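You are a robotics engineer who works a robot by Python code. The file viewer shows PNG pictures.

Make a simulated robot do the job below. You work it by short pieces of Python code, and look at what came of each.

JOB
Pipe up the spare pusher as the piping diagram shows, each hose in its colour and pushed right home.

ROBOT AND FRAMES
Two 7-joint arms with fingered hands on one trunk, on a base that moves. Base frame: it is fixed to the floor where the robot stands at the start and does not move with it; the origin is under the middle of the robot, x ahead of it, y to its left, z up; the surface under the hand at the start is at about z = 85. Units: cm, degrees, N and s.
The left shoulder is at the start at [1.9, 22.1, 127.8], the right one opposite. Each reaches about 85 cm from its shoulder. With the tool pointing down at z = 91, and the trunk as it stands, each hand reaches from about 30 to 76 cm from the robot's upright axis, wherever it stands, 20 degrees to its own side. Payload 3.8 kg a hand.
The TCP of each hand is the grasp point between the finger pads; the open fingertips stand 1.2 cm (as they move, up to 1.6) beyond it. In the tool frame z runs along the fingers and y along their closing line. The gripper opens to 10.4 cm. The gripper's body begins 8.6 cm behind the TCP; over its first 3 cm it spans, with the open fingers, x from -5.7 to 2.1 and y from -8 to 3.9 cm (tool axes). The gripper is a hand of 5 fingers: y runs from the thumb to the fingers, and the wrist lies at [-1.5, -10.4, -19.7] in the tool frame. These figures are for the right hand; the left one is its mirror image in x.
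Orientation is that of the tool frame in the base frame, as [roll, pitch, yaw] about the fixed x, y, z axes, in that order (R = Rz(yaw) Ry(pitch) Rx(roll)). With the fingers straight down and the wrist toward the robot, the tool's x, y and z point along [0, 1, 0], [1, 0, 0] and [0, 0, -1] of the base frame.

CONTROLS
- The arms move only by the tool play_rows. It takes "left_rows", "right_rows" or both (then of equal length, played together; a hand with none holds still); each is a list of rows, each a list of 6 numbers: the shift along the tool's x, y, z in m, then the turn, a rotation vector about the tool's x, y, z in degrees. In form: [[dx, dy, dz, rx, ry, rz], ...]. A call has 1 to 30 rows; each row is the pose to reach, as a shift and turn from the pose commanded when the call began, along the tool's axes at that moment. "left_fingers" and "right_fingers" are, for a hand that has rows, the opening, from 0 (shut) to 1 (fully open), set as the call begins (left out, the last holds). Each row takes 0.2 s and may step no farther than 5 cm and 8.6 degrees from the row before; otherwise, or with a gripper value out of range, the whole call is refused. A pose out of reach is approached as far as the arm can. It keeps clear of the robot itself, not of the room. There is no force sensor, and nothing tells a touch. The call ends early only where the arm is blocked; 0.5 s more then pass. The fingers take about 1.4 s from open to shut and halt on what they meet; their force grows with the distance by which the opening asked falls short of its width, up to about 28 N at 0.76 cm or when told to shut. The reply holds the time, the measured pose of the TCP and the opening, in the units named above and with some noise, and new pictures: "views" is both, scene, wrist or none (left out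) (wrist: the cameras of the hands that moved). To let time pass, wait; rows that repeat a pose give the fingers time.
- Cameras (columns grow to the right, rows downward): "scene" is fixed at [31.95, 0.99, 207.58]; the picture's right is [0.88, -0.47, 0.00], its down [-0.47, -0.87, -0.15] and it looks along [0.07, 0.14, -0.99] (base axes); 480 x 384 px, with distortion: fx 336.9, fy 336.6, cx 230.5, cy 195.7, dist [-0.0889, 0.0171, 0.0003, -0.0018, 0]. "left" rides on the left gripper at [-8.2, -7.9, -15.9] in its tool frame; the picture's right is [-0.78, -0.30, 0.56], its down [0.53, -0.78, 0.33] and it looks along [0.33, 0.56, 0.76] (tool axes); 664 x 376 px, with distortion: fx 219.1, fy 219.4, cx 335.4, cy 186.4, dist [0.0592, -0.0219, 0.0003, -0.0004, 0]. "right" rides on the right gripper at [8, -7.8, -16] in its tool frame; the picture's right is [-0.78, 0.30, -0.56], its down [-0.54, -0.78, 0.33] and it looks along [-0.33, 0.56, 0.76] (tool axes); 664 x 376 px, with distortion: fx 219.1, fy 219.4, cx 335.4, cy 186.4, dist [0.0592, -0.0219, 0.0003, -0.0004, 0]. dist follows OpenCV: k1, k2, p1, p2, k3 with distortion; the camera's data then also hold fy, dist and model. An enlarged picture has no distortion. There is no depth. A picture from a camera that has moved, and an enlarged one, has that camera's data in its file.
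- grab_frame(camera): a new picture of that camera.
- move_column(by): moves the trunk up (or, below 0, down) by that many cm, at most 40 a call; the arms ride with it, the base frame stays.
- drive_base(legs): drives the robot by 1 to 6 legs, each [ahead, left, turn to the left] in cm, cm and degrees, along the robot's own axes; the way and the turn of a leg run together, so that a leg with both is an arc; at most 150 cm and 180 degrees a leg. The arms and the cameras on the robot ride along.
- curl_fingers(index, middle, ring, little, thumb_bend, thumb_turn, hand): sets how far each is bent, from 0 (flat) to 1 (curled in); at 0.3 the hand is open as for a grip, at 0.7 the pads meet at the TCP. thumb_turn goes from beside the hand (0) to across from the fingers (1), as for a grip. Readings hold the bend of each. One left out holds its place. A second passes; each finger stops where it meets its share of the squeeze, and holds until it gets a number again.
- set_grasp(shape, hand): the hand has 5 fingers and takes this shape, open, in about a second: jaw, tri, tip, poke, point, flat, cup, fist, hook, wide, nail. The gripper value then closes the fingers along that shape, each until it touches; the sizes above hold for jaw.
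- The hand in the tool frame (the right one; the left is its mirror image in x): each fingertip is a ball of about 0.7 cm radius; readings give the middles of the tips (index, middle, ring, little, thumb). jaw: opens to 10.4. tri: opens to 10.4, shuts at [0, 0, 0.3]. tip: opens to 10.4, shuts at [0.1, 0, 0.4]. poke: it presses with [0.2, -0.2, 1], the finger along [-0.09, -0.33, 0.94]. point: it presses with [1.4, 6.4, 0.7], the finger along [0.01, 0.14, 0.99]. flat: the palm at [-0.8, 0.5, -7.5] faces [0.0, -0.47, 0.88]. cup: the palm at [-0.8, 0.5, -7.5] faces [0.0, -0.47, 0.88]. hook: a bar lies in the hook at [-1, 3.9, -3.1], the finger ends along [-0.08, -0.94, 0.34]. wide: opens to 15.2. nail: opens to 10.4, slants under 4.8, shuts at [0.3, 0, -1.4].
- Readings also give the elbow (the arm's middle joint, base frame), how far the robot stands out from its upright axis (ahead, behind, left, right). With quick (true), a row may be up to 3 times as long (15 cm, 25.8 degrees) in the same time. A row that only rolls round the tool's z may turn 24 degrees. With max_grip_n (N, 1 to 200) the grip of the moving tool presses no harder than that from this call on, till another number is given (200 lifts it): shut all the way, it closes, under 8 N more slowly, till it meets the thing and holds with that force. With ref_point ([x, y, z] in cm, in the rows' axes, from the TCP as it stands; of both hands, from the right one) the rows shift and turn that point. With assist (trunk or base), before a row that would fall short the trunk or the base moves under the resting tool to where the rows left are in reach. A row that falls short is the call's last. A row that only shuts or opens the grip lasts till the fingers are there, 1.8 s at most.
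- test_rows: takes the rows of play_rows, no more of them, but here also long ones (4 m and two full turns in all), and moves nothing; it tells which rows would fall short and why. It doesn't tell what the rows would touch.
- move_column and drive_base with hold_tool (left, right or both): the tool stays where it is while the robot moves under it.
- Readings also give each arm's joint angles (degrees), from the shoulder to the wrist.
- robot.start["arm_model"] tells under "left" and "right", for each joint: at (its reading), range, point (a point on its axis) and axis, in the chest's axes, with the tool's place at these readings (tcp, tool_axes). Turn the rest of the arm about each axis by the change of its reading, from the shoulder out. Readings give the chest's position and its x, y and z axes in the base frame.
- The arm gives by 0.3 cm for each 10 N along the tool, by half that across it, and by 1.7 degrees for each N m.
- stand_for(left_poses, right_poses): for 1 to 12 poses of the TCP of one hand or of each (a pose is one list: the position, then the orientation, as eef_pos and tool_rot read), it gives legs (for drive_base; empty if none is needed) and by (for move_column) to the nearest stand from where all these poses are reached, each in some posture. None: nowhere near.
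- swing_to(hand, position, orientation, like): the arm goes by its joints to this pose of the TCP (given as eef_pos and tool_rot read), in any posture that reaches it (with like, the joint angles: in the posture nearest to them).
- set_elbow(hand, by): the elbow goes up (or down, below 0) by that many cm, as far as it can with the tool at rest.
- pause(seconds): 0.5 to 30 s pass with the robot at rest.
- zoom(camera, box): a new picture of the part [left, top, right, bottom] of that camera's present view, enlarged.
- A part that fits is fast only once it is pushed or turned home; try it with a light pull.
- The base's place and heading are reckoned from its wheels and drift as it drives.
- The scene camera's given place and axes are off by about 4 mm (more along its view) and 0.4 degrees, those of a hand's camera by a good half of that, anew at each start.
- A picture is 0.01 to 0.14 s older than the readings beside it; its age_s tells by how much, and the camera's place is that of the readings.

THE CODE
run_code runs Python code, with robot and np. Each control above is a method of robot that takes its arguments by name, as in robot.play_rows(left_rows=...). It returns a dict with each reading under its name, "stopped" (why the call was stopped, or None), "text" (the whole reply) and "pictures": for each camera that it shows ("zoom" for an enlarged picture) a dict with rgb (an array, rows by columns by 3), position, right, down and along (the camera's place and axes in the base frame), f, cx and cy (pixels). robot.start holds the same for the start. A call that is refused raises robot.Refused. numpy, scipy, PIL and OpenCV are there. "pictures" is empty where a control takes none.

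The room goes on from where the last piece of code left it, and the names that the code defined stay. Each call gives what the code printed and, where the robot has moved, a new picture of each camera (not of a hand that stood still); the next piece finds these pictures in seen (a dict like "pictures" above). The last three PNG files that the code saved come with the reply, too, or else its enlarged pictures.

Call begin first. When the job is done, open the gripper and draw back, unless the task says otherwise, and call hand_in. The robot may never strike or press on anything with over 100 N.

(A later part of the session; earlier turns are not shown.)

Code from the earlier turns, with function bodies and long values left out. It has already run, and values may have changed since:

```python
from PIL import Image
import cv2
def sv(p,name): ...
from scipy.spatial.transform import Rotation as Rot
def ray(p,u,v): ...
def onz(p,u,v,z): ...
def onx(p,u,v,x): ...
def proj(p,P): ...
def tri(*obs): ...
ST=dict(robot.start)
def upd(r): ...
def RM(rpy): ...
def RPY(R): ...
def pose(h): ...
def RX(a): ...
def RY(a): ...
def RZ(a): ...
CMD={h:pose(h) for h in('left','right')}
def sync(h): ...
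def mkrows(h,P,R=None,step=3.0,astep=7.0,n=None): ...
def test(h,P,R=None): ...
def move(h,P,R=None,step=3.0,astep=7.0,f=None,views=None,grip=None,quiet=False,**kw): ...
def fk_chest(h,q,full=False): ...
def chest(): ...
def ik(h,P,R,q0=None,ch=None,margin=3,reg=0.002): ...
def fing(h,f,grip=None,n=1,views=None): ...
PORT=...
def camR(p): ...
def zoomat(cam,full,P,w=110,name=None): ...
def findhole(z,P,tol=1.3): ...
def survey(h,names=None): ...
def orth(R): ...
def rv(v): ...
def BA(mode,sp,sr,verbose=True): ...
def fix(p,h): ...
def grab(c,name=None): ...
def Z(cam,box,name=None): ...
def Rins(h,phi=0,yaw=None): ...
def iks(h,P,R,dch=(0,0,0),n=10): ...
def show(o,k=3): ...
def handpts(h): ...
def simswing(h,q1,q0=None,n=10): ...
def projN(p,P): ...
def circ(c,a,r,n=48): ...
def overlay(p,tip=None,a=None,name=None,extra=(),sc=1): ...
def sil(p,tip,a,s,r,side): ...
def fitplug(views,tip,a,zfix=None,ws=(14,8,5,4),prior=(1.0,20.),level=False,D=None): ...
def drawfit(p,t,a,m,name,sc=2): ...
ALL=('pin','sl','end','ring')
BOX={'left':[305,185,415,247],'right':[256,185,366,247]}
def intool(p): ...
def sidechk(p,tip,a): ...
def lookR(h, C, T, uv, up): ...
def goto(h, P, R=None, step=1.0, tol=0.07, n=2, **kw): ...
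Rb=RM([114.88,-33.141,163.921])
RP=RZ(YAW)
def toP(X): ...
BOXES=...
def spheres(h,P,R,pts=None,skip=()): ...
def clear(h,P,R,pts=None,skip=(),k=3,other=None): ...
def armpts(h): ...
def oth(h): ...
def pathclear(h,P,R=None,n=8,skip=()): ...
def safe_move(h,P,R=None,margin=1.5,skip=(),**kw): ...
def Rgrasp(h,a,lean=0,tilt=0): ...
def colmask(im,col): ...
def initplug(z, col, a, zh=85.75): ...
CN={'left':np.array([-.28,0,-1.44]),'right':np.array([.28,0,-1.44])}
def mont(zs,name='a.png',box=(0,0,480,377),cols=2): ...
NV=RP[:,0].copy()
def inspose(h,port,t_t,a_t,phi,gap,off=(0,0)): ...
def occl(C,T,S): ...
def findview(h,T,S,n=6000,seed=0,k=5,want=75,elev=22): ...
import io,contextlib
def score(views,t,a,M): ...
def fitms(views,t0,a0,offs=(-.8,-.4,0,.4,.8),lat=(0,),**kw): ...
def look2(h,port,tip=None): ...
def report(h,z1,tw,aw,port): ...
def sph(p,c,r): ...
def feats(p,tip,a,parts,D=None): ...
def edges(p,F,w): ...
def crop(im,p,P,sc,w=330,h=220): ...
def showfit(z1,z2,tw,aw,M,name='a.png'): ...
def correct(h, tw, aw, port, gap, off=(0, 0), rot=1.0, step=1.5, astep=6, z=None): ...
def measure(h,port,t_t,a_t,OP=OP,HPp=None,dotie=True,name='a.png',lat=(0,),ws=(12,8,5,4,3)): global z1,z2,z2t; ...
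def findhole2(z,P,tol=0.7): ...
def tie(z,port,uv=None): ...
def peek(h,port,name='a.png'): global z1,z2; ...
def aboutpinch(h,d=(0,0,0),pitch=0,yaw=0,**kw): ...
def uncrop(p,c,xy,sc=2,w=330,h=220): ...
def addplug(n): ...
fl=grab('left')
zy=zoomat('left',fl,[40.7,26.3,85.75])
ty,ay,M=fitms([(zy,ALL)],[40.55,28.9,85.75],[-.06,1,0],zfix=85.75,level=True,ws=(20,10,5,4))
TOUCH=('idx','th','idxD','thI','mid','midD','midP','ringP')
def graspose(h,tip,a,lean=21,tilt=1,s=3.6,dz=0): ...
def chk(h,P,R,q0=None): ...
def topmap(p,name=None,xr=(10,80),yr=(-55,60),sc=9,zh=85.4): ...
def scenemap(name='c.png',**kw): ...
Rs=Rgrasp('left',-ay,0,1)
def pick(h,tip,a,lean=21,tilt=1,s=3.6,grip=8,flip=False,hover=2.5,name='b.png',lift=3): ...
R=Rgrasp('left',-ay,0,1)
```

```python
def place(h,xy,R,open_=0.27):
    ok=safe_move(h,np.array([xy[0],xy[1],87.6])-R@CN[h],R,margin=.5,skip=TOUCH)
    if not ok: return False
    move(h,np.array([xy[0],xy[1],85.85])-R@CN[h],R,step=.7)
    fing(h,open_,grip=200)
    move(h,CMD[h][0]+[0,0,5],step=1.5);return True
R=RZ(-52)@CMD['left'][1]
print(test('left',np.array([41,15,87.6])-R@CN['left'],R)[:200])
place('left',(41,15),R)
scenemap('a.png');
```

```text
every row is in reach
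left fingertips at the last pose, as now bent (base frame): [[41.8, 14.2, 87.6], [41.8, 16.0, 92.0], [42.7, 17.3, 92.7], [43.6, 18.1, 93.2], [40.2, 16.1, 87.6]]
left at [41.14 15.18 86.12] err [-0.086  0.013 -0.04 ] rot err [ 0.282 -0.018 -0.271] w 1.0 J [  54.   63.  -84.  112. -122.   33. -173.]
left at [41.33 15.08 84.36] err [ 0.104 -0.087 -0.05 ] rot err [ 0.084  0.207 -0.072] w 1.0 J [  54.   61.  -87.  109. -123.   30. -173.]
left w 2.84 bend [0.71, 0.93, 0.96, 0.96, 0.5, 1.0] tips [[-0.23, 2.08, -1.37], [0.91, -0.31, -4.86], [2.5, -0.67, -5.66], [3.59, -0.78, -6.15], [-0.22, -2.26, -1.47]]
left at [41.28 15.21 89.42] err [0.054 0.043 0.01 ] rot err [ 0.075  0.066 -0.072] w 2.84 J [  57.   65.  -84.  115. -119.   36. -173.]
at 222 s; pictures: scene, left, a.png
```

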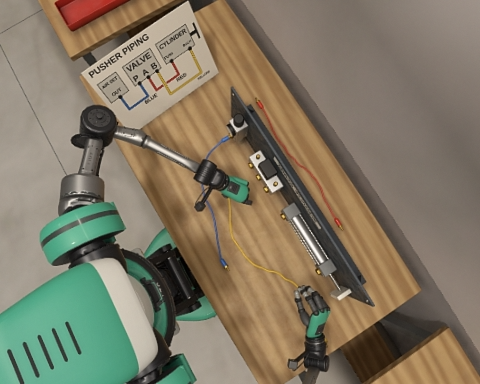

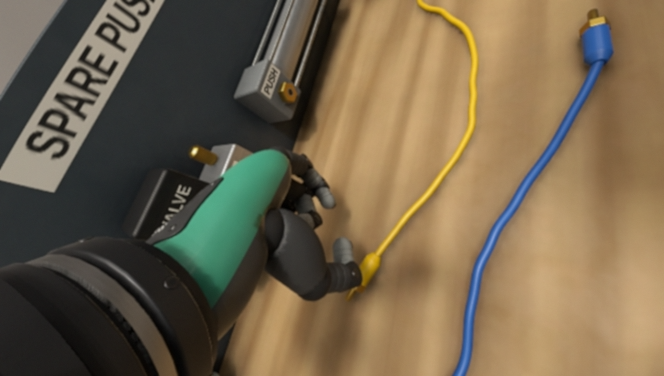

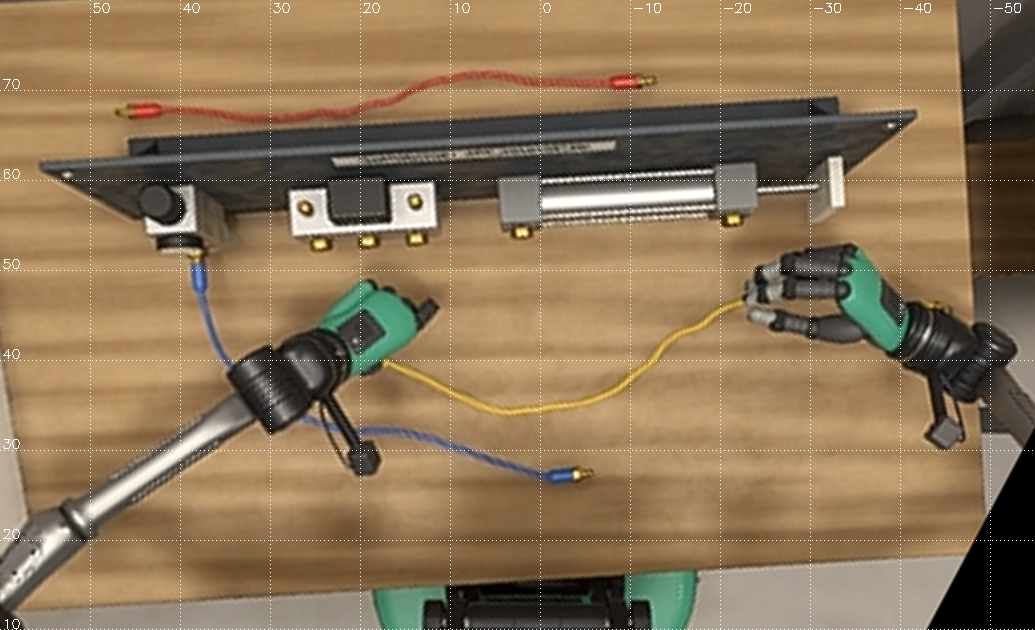

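```python
safe_move('left',[39,18,96],Rgrasp('left',[.2,-1,0],0,0))
safe_move('left',[38,17,96],Rgrasp('left',[1,0,0],10,0))
def findplug(h,col,guess,a,name='a.png',w=130):
    f=grab(h);z=zoomat(h,f,[guess[0],guess[1],85.75],w=w);best=None
    for da in(-20,-10,0,10,20):
        a0=RZ(da)@np.array([a[0],a[1],0.]);a0/=np.linalg.norm(a0)
        with contextlib.redirect_stdout(io.StringIO()): t,aa,M=fitms([(z,ALL)],initplug(z,col,a0),a0,offs=(-.5,0,.5),zfix=85.75,level=True,ws=(20,12,6,4))
        s=score([(z,ALL)],t,aa,M)
        if best is None or s>best[0]: best=(s,t,aa,M)
    s,t,aa,M=best;print('plug tip',t,'a',aa,'heading %.0f score %.0f'%(np.degrees(np.arctan2(aa[1],aa[0])),s));drawfit(z,t,aa,M[0],name,sc=1);return t,aa
ty,ay=findplug('left','yellow',(40.3,18),(.42,.9))
chk('left',*graspose('left',ty,ay,23,s=3.8),[85,30,-118,86,-76,97,54])
```

```text
left at [39.04 17.92 96.1 ] err [ 0.04 -0.08  0.1 ] rot err [-0.235  0.157  0.09 ] w 2.84 J [  52.   64.  -74.  135. -153.   82.  -96.]
left at [38.03 16.93 95.87] err [ 0.03 -0.07 -0.13] rot err [-0.   0.1  0.2] w 2.84 J [  79.   38.  -99.  118. -121.  116.   -6.]
plug tip [40.857 21.369 85.75 ] a [ 0.366  0.931 -0.   ] heading 69 score 41
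left [39.6 18.1 84.3] [  81.   15. -121.   71.  -82.   98.   43.] 0.0 [(3.8, 'cam', 'vbox'), (4.5, 'wrist', 'cyl'), (5.0, 'flange', 'fB')]
at 227 s; pictures: scene, left, a.png
```

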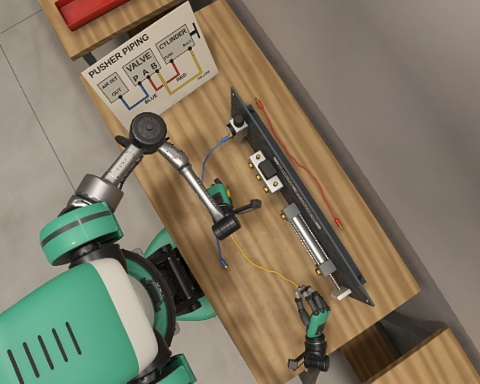

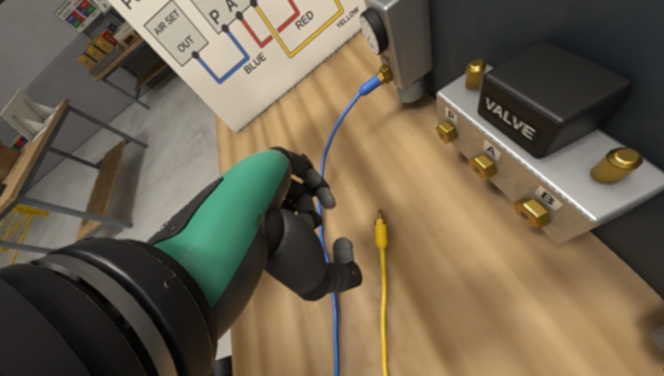

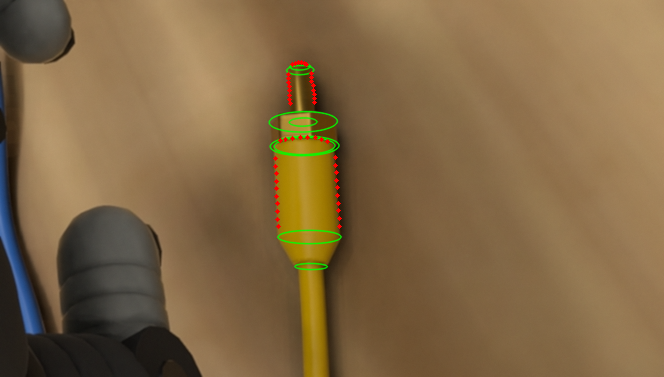

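```python
safe_move('right',[44,-11,101],Rb)
P,R=graspose('left',ty,ay,23,s=3.75,dz=3.5);safe_move('left',P,R,skip=TOUCH)
fing('left',0.245)
move('left',P+RZ(-90)@ay*0.9,R,quiet=True)
ty,ay=findplug('left','yellow',ty-3*ay,ay)
```

```text
right at [ 44.   -10.73 101.04] err [0.   0.27 0.04] rot err [0.002 0.373 0.245] w 1.45 J [  79.   58. -123.   92. -132.  -59. -124.]
left at [39.64 18.23 87.97] err [0.066 0.059 0.135] rot err [ 0.253 -0.186  0.237] w 2.84 J [  82.   19. -116.   76.  -84.  103.   46.]
left w 2.48 bend [0.72, 0.94, 0.96, 0.97, 0.5, 1.0] tips [[-0.3, 1.72, -1.39], [0.91, -0.31, -4.86], [2.52, -0.69, -5.58], [3.59, -0.78, -6.15], [-0.18, -1.87, -1.62]]
plug tip [40.922 21.474 85.75 ] a [0.362 0.932 0.   ] heading 69 score 41
at 233 s; pictures: scene, right, left, a.png
```

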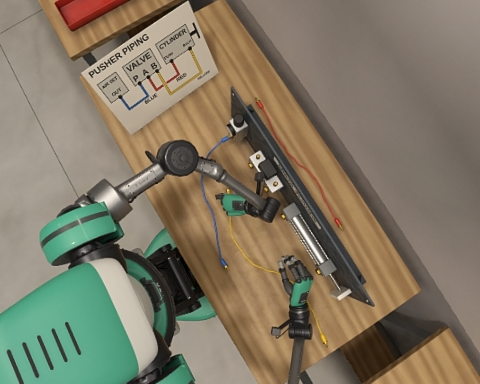

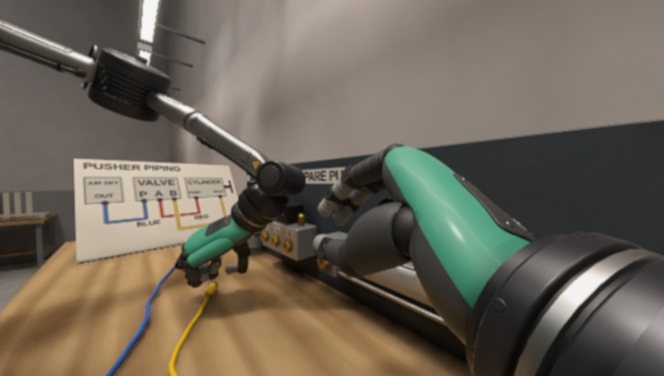

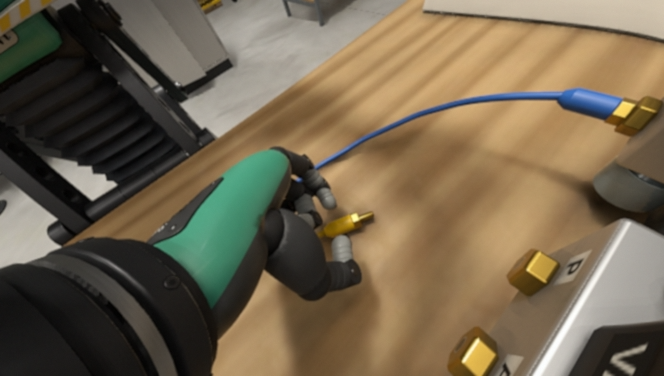

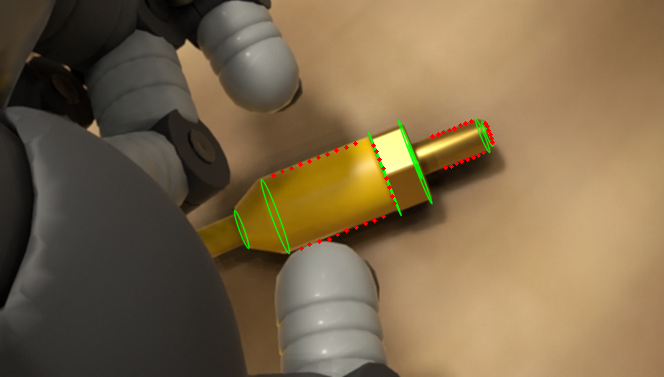

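```python
Z('left',[553,80,663,142],'c.png')
t_t,a_t=pick('left',ty,ay,lean=23,s=3.75,grip=16)
def inspose(h,port,t_t,a_t,phi,gap,off=(0,0)):
    R=Rgrasp(h,NV,15,-phi);w=R@a_t;ax=np.cross(w,NV);R=Rot.from_rotvec(ax/max(np.linalg.norm(ax),1e-9)*np.arccos(np.clip(w@NV,-1,1))).as_matrix()@R
    return PORT[port]-gap*NV+RP@[0,off[0],off[1]]-R@t_t,R
P,R=inspose('left','B',t_t,a_t,20,2.5)
safe_move('left',P,R,astep=8,margin=.5,skip=TOUCH)
OP4={'pin':(.15,.9),'end':None,'sl+':(2.4,4.3)}
tw,aw,t_t,a_t=measure('left','B',t_t,a_t,OP=OP4,lat=(-.3,0,.3),ws=(20,12,8,5,4,3))
```

```text
left at [39.69 18.24 85.13] err [ 0.037 -0.031 -0.035] cmd off [-0.107  0.064  0.091]
left at [39.51 18.35 84.41] err [-0.036  0.015 -0.017] rot err [ 0.194 -0.064 -0.269] w 2.61 J [  78.   16. -117.   71.  -86.  100.   44.]
left w 1.04 bend [0.74, 0.99, 1.0, 1.0, 0.5, 1.0] tips [[-0.35, 1.03, -1.36], [0.8, -0.42, -5.66], [2.43, -0.62, -6.28], [3.62, -0.67, -6.85], [-0.25, -1.36, -1.54]]
left at [39.83 18.38 87.32] err [ 0.284  0.045 -0.107] rot err [ 0.16  -0.149 -0.108] w 1.04 J [  82.   19. -116.   76.  -85.  102.   45.]
[-0.35, 1.03, -1.36] [-0.25, -1.36, -1.54] 1.04
left at [45.03 12.02 91.12] err [-0.07   0.074  0.038] rot err [ 0.111  0.262 -0.343] w 1.04 J [  96.   31. -123.  109. -118.   77.   12.]
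tie B [-4.606 -0.606] 0.30673227
fit tip [48.234 12.799 92.792] a [0.989 0.121 0.08 ] score 54 of 72
rel port (u,v,z) [-2.764  0.261  0.327] yaw 3.4 pitch 4.6 | in tool tip [-3.644 -0.054 -0.332] a [-0.955  0.03   0.295] lean 17.1 pinch off [ 0.015 -0.16   0.065] s 3.54
[-0.35, 1.03, -1.36] [-0.25, -1.36, -1.54] 1.04
at 242 s; pictures: scene, left, c.png, b.png, a.png
```

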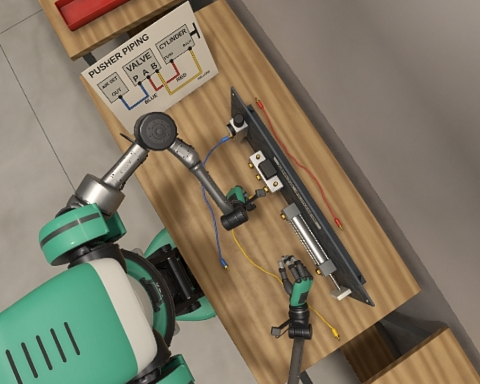

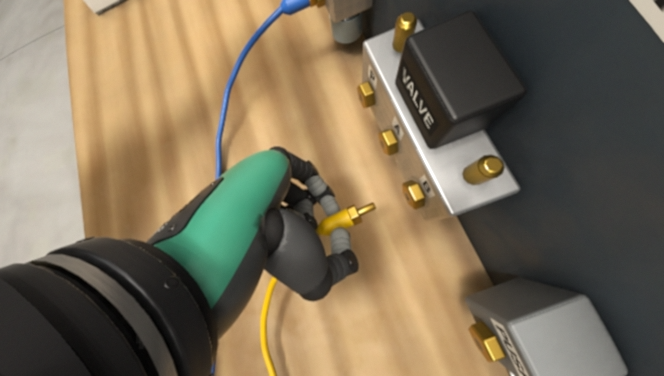

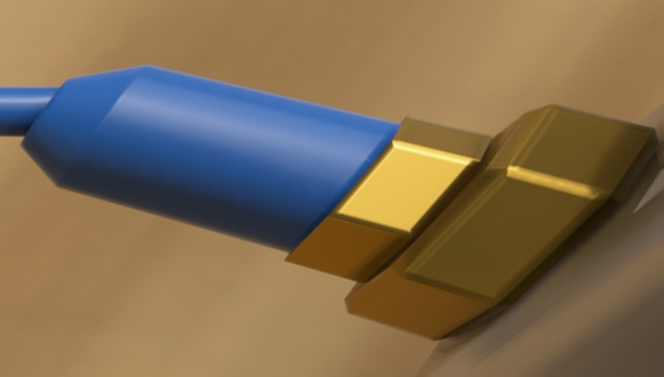

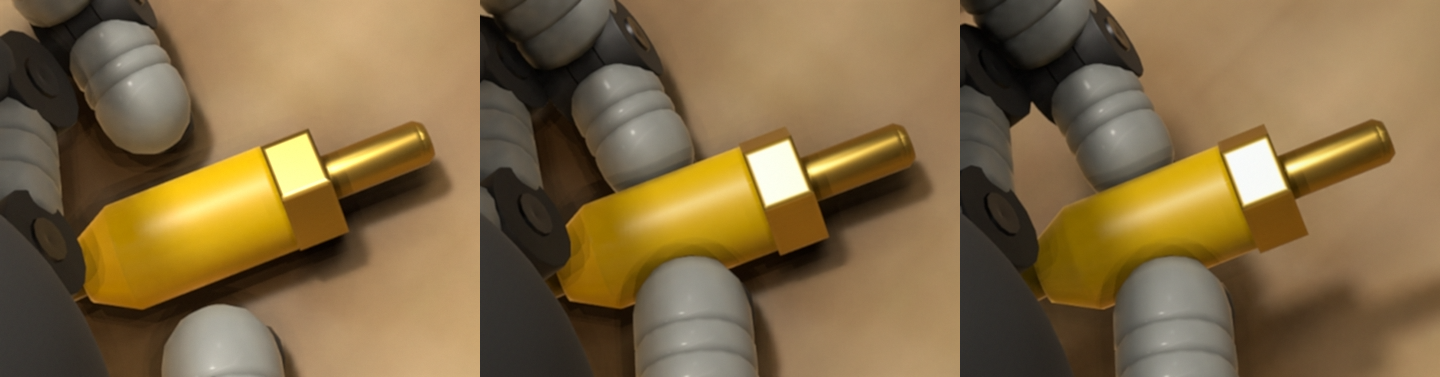

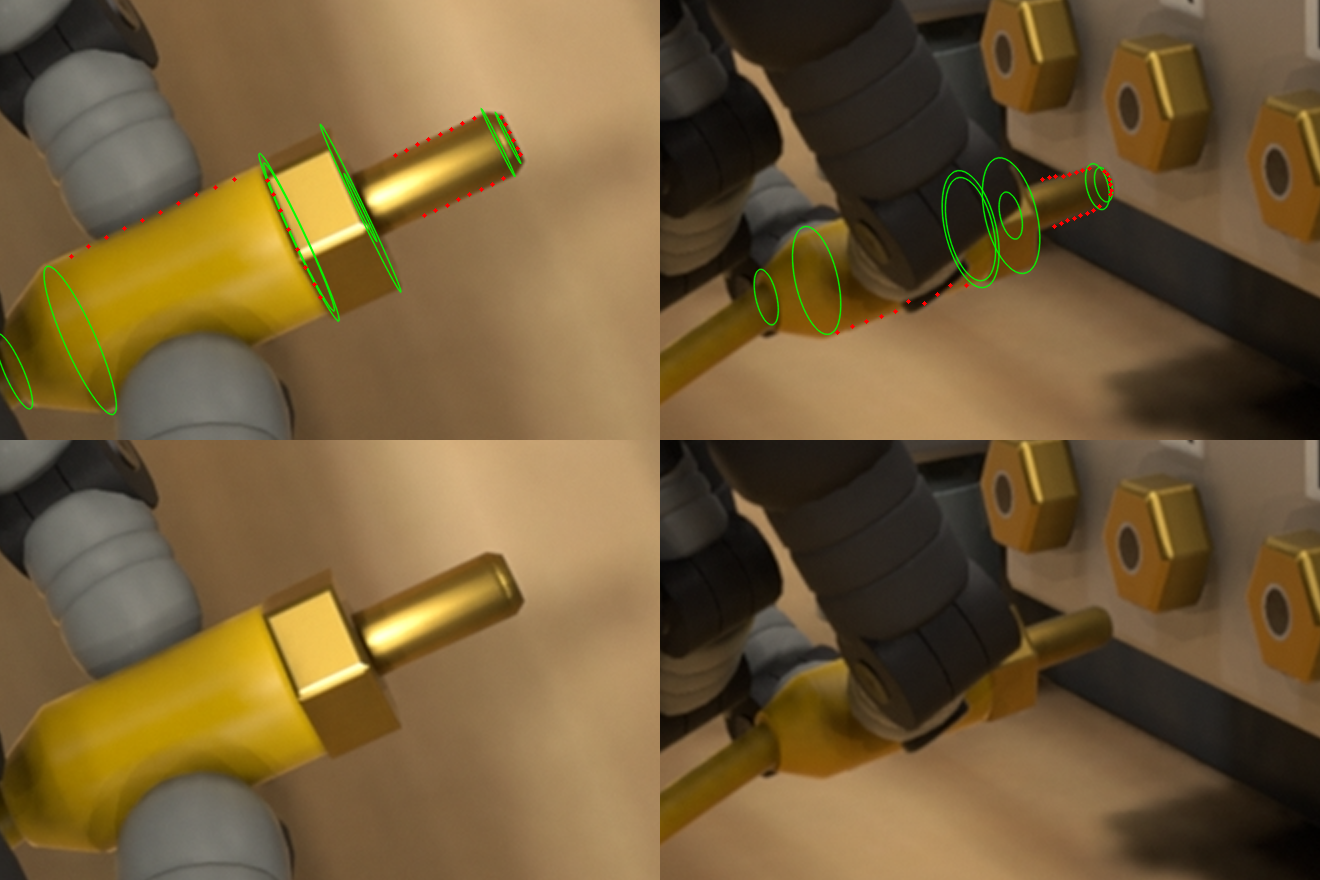

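```python
P,R=correct('left',tw,aw,'B',0.5,(0,-.05))
move('left',P,R,step=1.2,astep=5)
tw,aw,t_t,a_t=measure('left','B',t_t,a_t,OP=OP4,lat=(-.15,0,.15))
```

```text
left at [47.27 11.95 91.  ] err [ 0.066 -0.058  0.033] rot err [-0.038 -0.238  0.242] w 1.04 J [  96.   30. -122.  103. -113.   75.    1.]
tie B [-5.211 -1.111] 0.31905106
fit tip [50.59  12.591 92.494] a [0.996 0.074 0.041] score 48 of 72
rel port (u,v,z) [-0.426 -0.093  0.029] yaw 0.7 pitch 2.3 | in tool tip [-3.714 -0.098 -0.479] a [-0.965  0.025  0.263] lean 15.2 pinch off [ 0.002 -0.185  0.026] s 3.56
[-0.35, 1.03, -1.36] [-0.25, -1.36, -1.54] 1.04
at 243 s; pictures: scene, left, a.png
```

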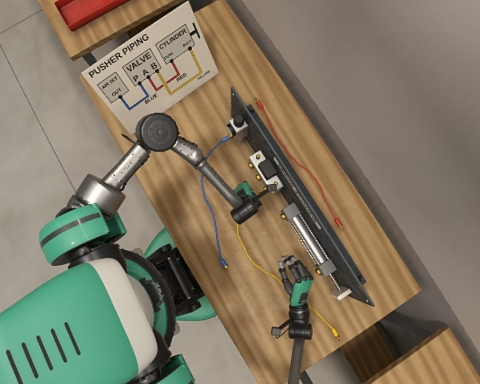

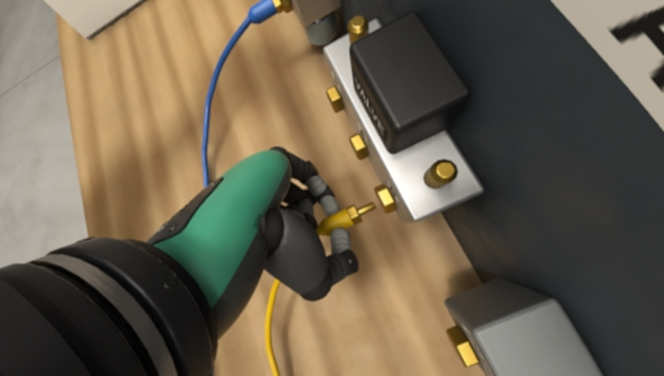

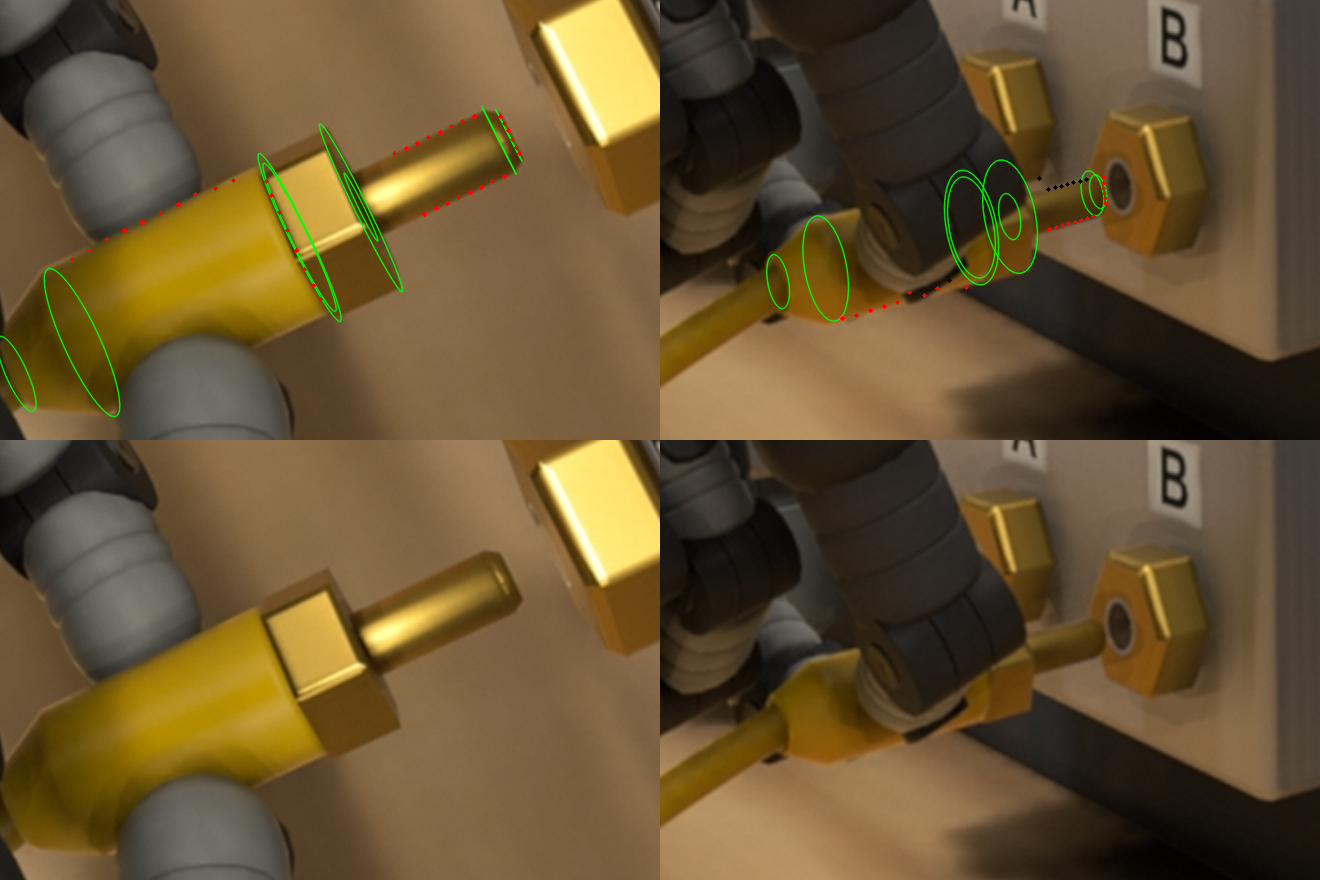

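```python
aboutpinch('left',(1.05,0.03,0),step=.36)
peek('left','B')
```

```text
left at [48.12 12.16 90.9 ] err [-0.131  0.057 -0.067] rot err [-0.038 -0.238  0.242] w 1.04 J [  95.   29. -121.  100. -112.   75.   -0.]
pinch rel port [-3.131  0.167 -0.202] meas-cmd [-0.17   0.098 -0.071] [-0.35, 1.03, -1.36] [-0.25, -1.36, -1.54] 1.04
at 244 s; pictures: scene, left, a.png
```

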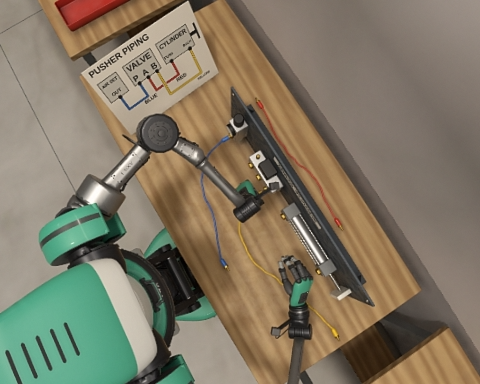

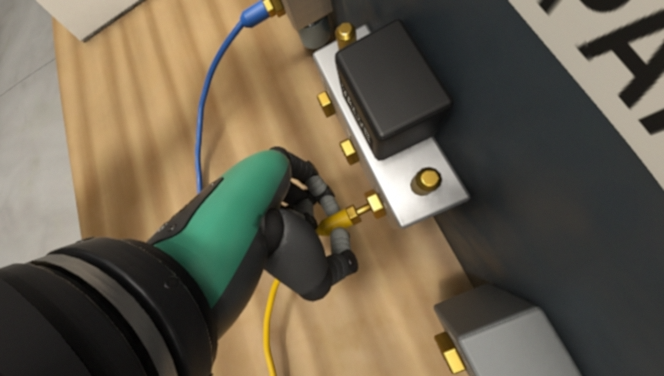

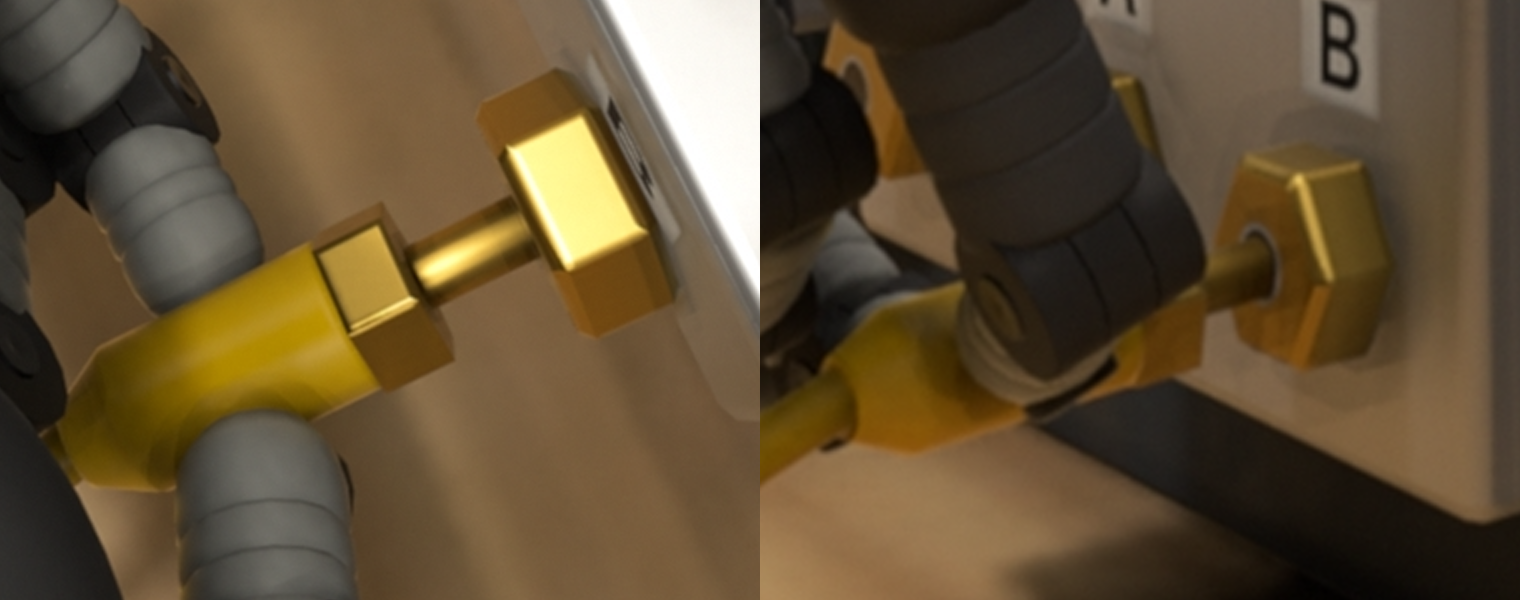

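```python
fing('left',0.0,grip=200,n=1)
aboutpinch('left',(0.4,0,0.25),step=.3)
aboutpinch('left',(1.0,0,0.05),step=.25)
peek('left','B')
```

```text
left w 0.8 bend [0.75, 1.0, 1.0, 1.0, 0.5, 1.0] tips [[-0.37, 1.1, -1.39], [0.86, -0.14, -5.9], [2.48, -0.36, -6.71], [3.67, -0.54, -6.94], [-0.28, -1.22, -1.56]]
left at [48.56 12.25 91.07] err [-0.09   0.122 -0.147] rot err [-0.081  0.059  0.042] w 0.83 J [  95.   29. -121.  100. -112.   74.   -1.]
left at [48.86 12.28 91.07] err [-0.788  0.09  -0.197] rot err [-0.081  0.059  0.042] w 0.83 J [  95.   29. -121.   98. -112.   74.   -2.]
pinch rel port [-2.304  0.316 -0.033] meas-cmd [-0.748  0.247 -0.203] [-0.37, 1.1, -1.39] [-0.1, -1.28, -1.7] 0.83
at 247 s; pictures: scene, left, a.png
```

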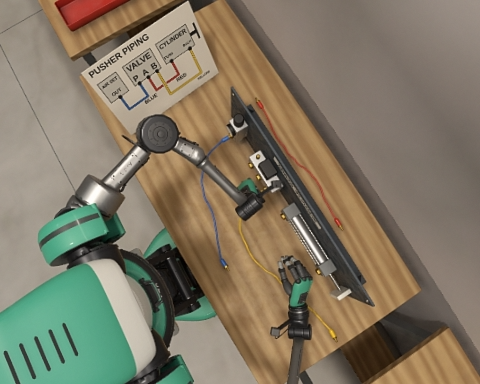

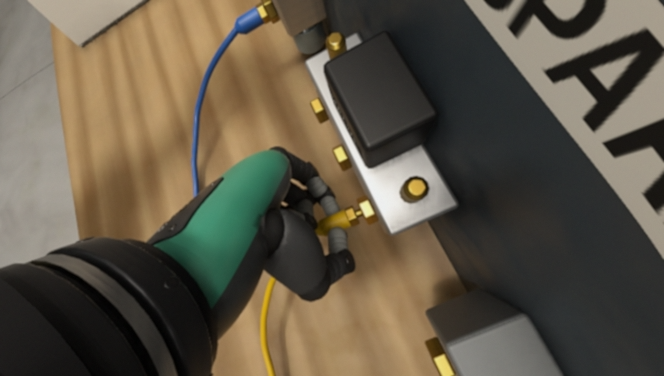

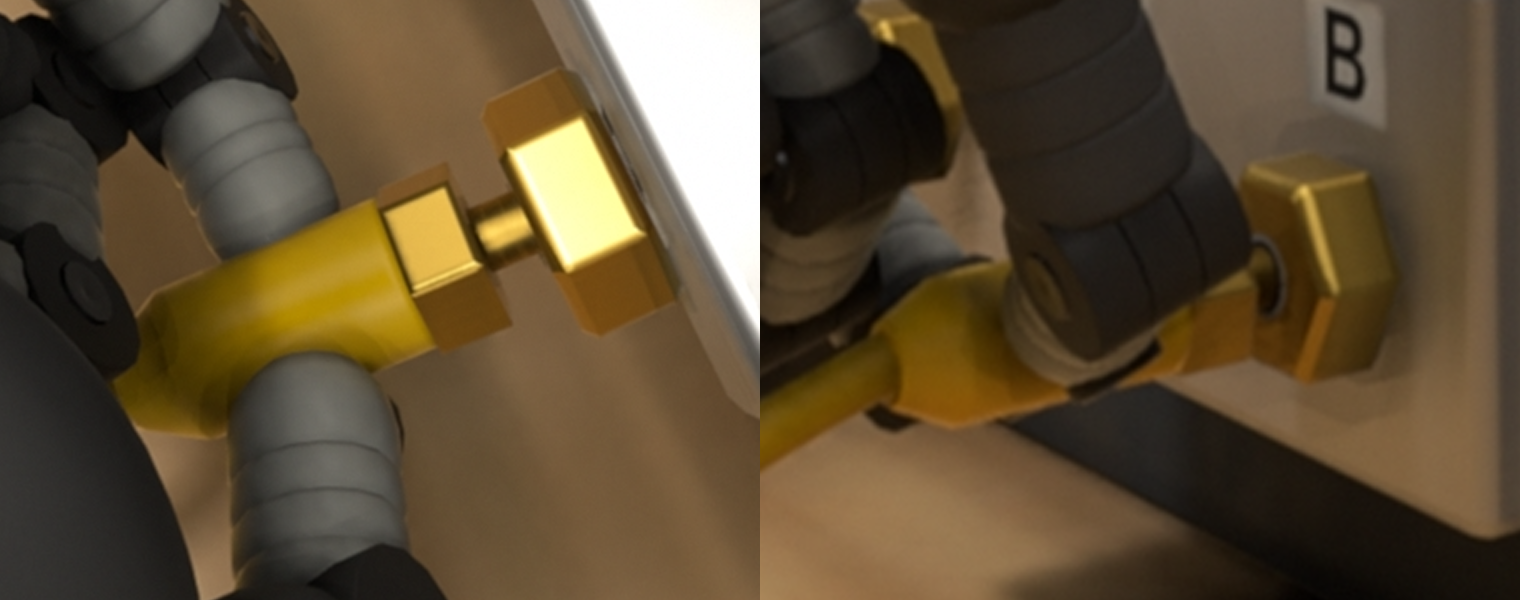

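```python
aboutpinch('left',(0.6,-0.17,0.05),step=.16)
peek('left','B')
```

```text
left at [49.58 12.15 91.02] err [-0.677  0.093 -0.297] rot err [-0.096  0.158  0.242] w 0.85 J [  95.   28. -121.   97. -111.   74.   -3.]
pinch rel port [-1.664  0.063 -0.002] meas-cmd [-0.709  0.163 -0.221] [-0.4, 1.11, -1.41] [-0.05, -1.35, -1.62] 0.85
at 248 s; pictures: scene, left, a.png
```

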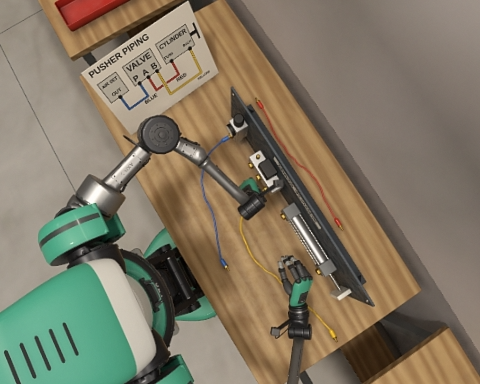

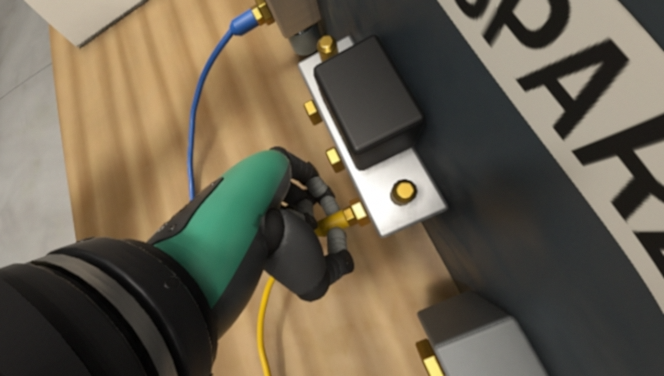

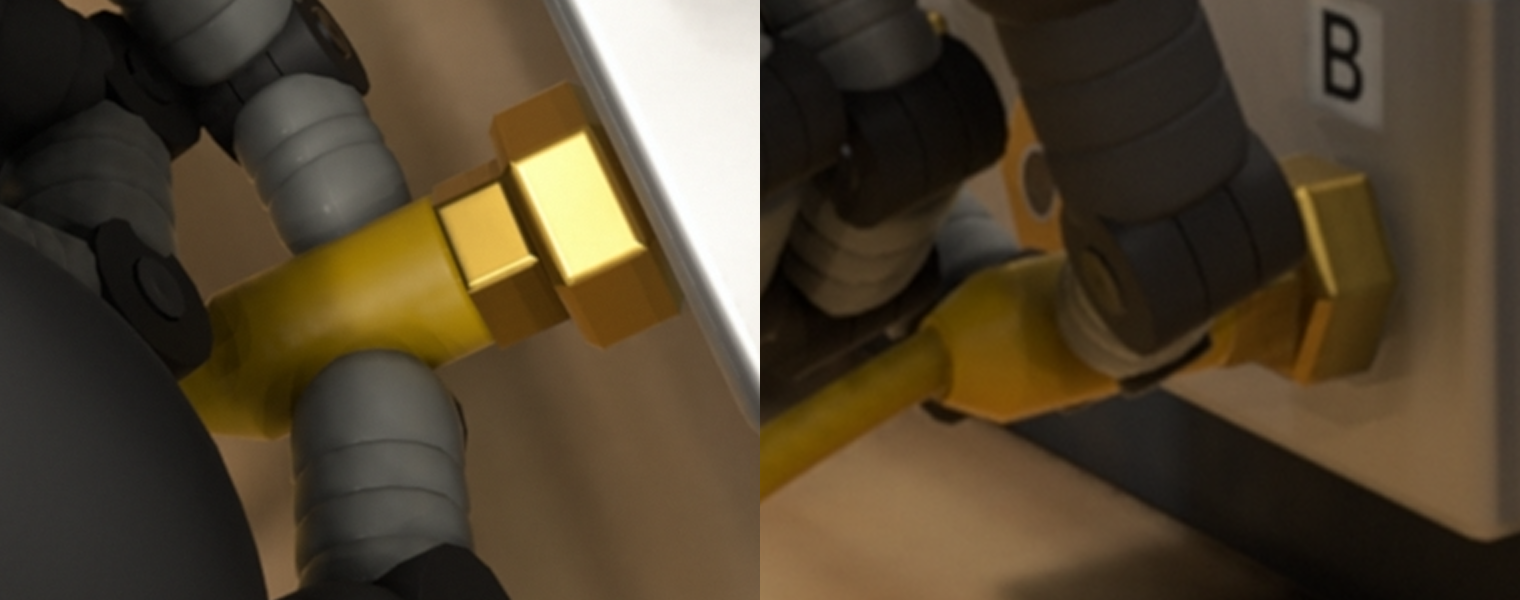

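```python
def finish(h,port,extra=0.3,open_=0.22):
    aboutpinch(h,(extra,0,0),step=.15)
    p1=pose(h)[0];e=((CMD[h][0]-p1)@RP)
    peek(h,port,'c.png')
    aboutpinch(h,(-e[0],0,-.5*e[2]),step=.5,quiet=True)
    aboutpinch(h,(-0.5,0,0),step=.25)
    peek(h,port,'b.png')
    aboutpinch(h,(0.3,0,0),step=.3,quiet=True)
    fing(h,open_,grip=200)
    upd(robot.curl_fingers(hand=h,middle=1.0,ring=1.0,little=1.0))
finish('left','B')
aboutpinch('left',(-.6,-.9,2.6),step=1)
aboutpinch('left',(-1.5,0,2),step=1.5)
addplug('B');peek('left','B')
```

```text
left at [49.67 12.15 91.1 ] err [-0.887  0.074 -0.217] rot err [-0.096  0.158  0.142] w 0.86 J [  95.   28. -120.   96. -111.   74.   -4.]
pinch rel port [-1.425  0.125 -0.068] meas-cmd [-0.771  0.225 -0.288] [-0.22, 0.99, -1.33] [0.03, -1.11, -1.6] 0.86
left at [49.45 12.05 91.17] err [ 0.271  0.06  -0.038] rot err [ 0.057 -0.224  0.171] w 0.82 J [  95.   29. -120.   98. -112.   74.   -2.]
pinch rel port [-1.862  0.127 -0.055] meas-cmd [ 0.179  0.227 -0.165] [-0.31, 1.08, -1.45] [-0.2, -1.27, -1.62] 0.82
left w 2.36 bend [0.71, 0.94, 0.96, 0.96, 0.5, 1.0] tips [[-0.35, 1.93, -1.43], [0.81, -0.33, -4.82], [2.49, -0.7, -5.57], [3.6, -0.92, -6.25], [-0.23, -1.84, -1.44]]
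left at [48.96 11.17 93.64] err [ 0.025  0.097 -0.168] rot err [-0.067 -0.04  -0.258] w 2.32 J [  98.   29. -120.  100. -109.   76.   -2.]
left at [47.45 11.02 95.65] err [ 0.012  0.039 -0.158] rot err [-0.039 -0.238 -0.158] w 2.32 J [ 100.   30. -119.  105. -108.   79.   -1.]
pinch rel port [-3.741 -0.798  4.47 ] meas-cmd [ 0.1   0.2  -0.24] [-0.35, 1.93, -1.43] [-0.23, -1.84, -1.44] 2.32
at 256 s; pictures: scene, left, c.png, b.png, a.png
```

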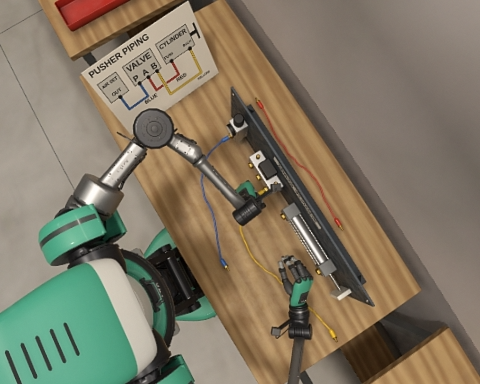

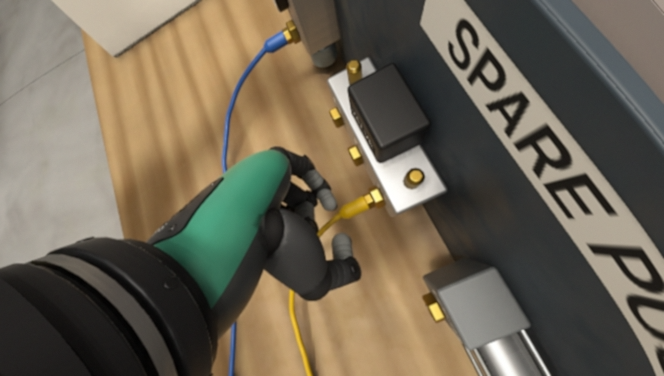

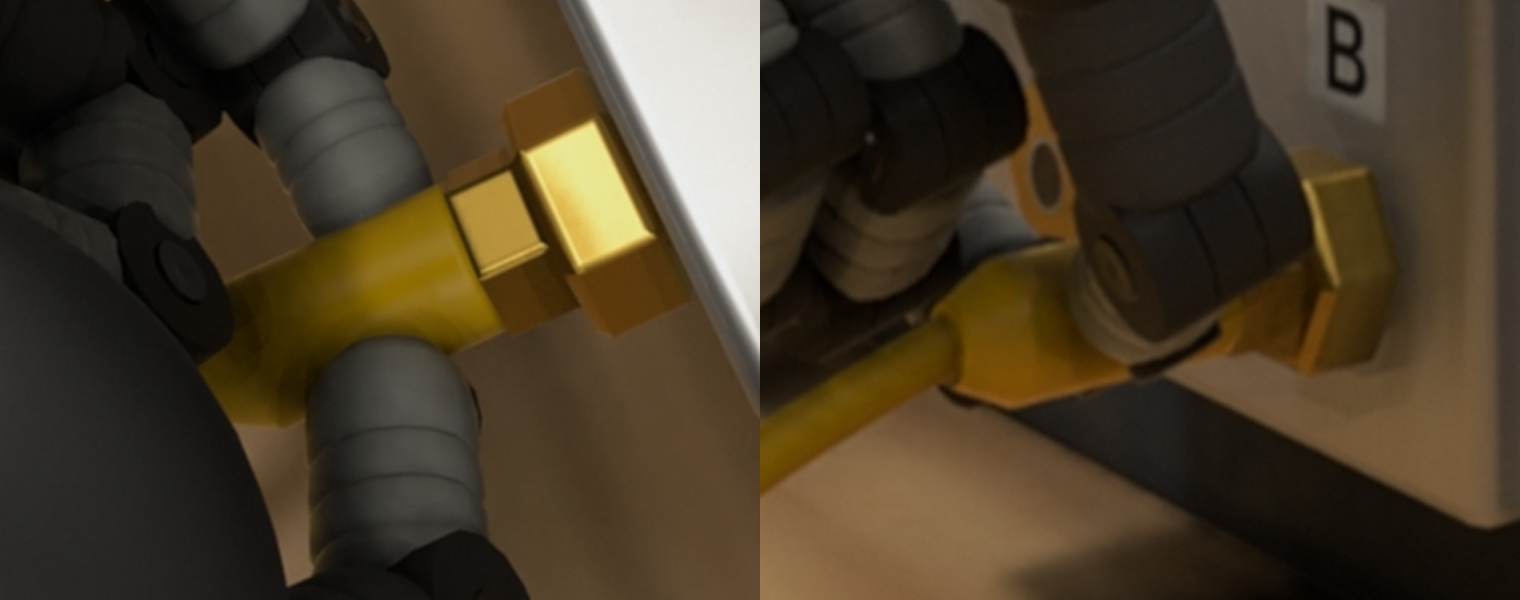

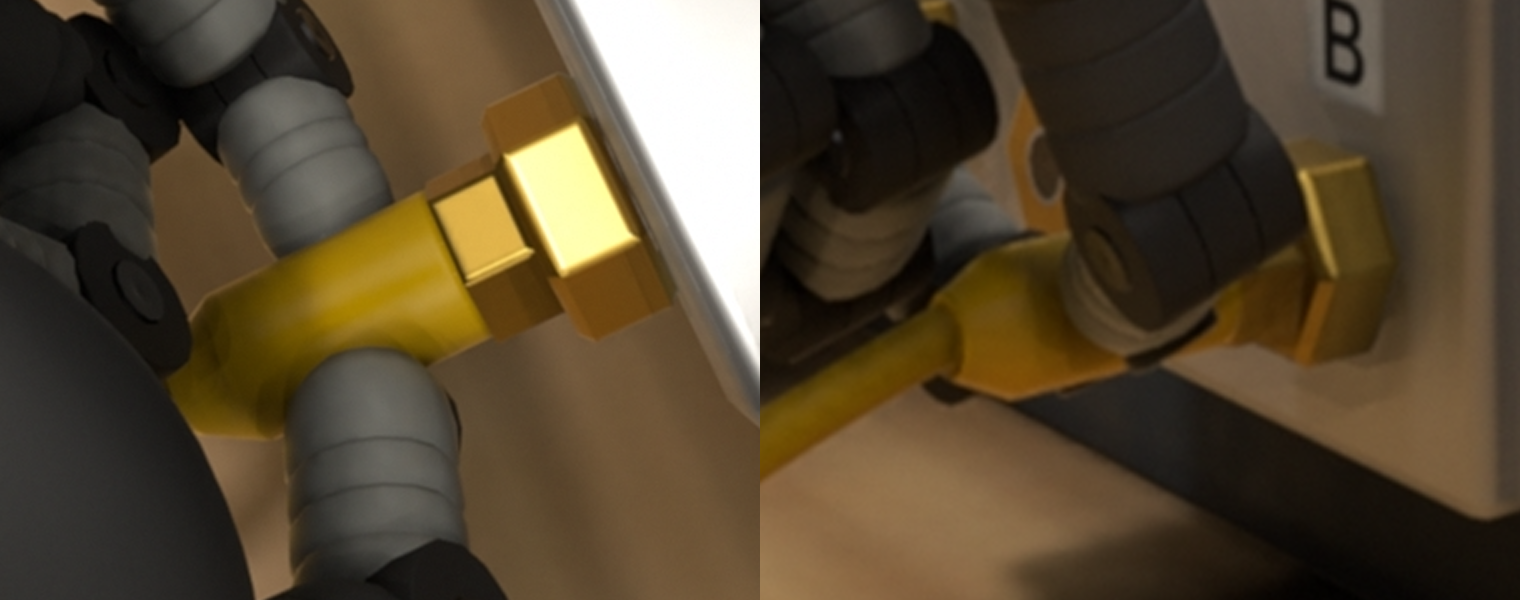

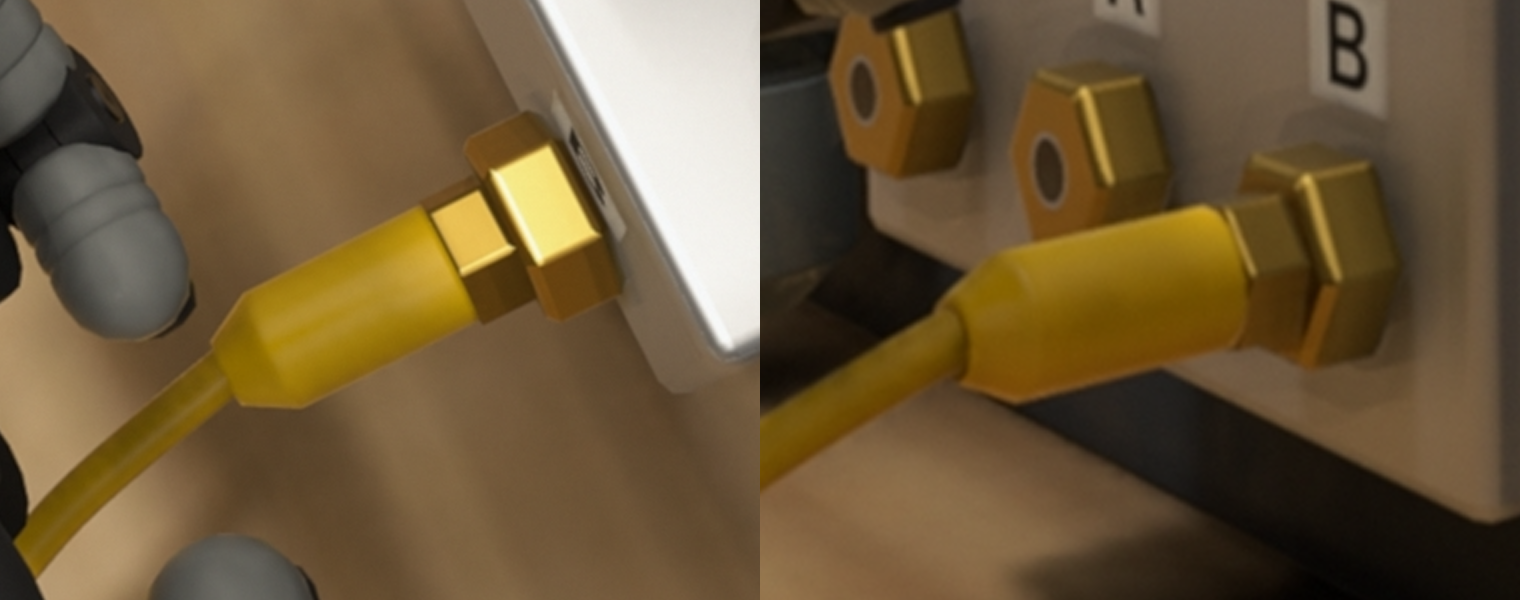

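```python
safe_move('left',[38,14,97],Rgrasp('left',[1,.3,0],10,-10))
scenemap('a.png')
tb=np.array([27.2,-5.6,85.75]);ab=np.array([0.08,-1,0.])
for lean in(0,20):
    P,R=graspose('left',tb,ab,lean);print('proper',lean,show(iks('left',P,R,n=8),4))
R=Rgrasp('left',-ab,0,1);chk('left',np.array([27,-2,85.8])-R@CN['left'],R,[85,10,-118,86,-76,97,54])
for xy,hd in(((36,25),-10),((36,25),20)):
    R=Rgrasp('left',RZ(hd)@[-1,0,0],0,1);chk('left',np.array([*xy,85.8])-R@CN['left'],R,[85,50,-118,110,-76,40,140])
print(robot.test_rows(left_rows=mkrows('left',np.array([27,-2,88])-Rgrasp('left',-ab,0,1)@CN['left'],Rgrasp('left',-ab,0,1),n=12))['text'])
```

```text
left at [37.84 14.11 96.84] err [-0.16  0.11 -0.16] rot err [-0.091 -0.192 -0.179] w 2.32 J [ 102.   32. -118.  115.  -96.   94.   13.]
proper 0 [(24, [-21, 3, -47, 120, -43, -75, 48], [-8, 21, 100]), (24, [-7, 14, -57, 120, -34, -85, 60], [-1, 27, 99]), (17, [48, 23, -104, 120, 4, -98, 107], [22, 31, 108]), (17, [43, 24, -99, 120, 0, -98, 102], [20, 32, 107])]
proper 20 [(19, [-11, 25, -52, 125, -23, -64, 73], [-3, 32, 101])]
left [27.  -2.3 84.4] [  74.   12. -109.   84.  -68.   75.   70.] 0.0 [(12.1, 'cam', 'plugB'), (12.7, 'wrist', 'cyl'), (12.8, 'wrist', 'fPUSH')]
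left [36.3 24.9 84.4] [  74.   66. -108.   94.  -54.   50.   84.] 0.0 [(4.2, 'flange', 'plugOUT'), (5.9, 'wrist', 'gauge'), (6.5, 'wrist', 'airset')]
left [36.3 25.1 84.4] [  76.   74. -114.  105.  -62.   28.  112.] 0.0 [(6.4, 'palm', 'plugOUT'), (7.8, 'litM', 'fP'), (8.7, 'litM', 'valve')]
every row is in reach
left fingertips at the last pose, as now bent (base frame): [[25.2, -2.1, 88.0], [27.9, -3.2, 92.3], [28.4, -4.7, 92.7], [28.5, -5.8, 93.2], [29.0, -1.9, 88.0]]
at 257 s; pictures: scene, left, a.png
```

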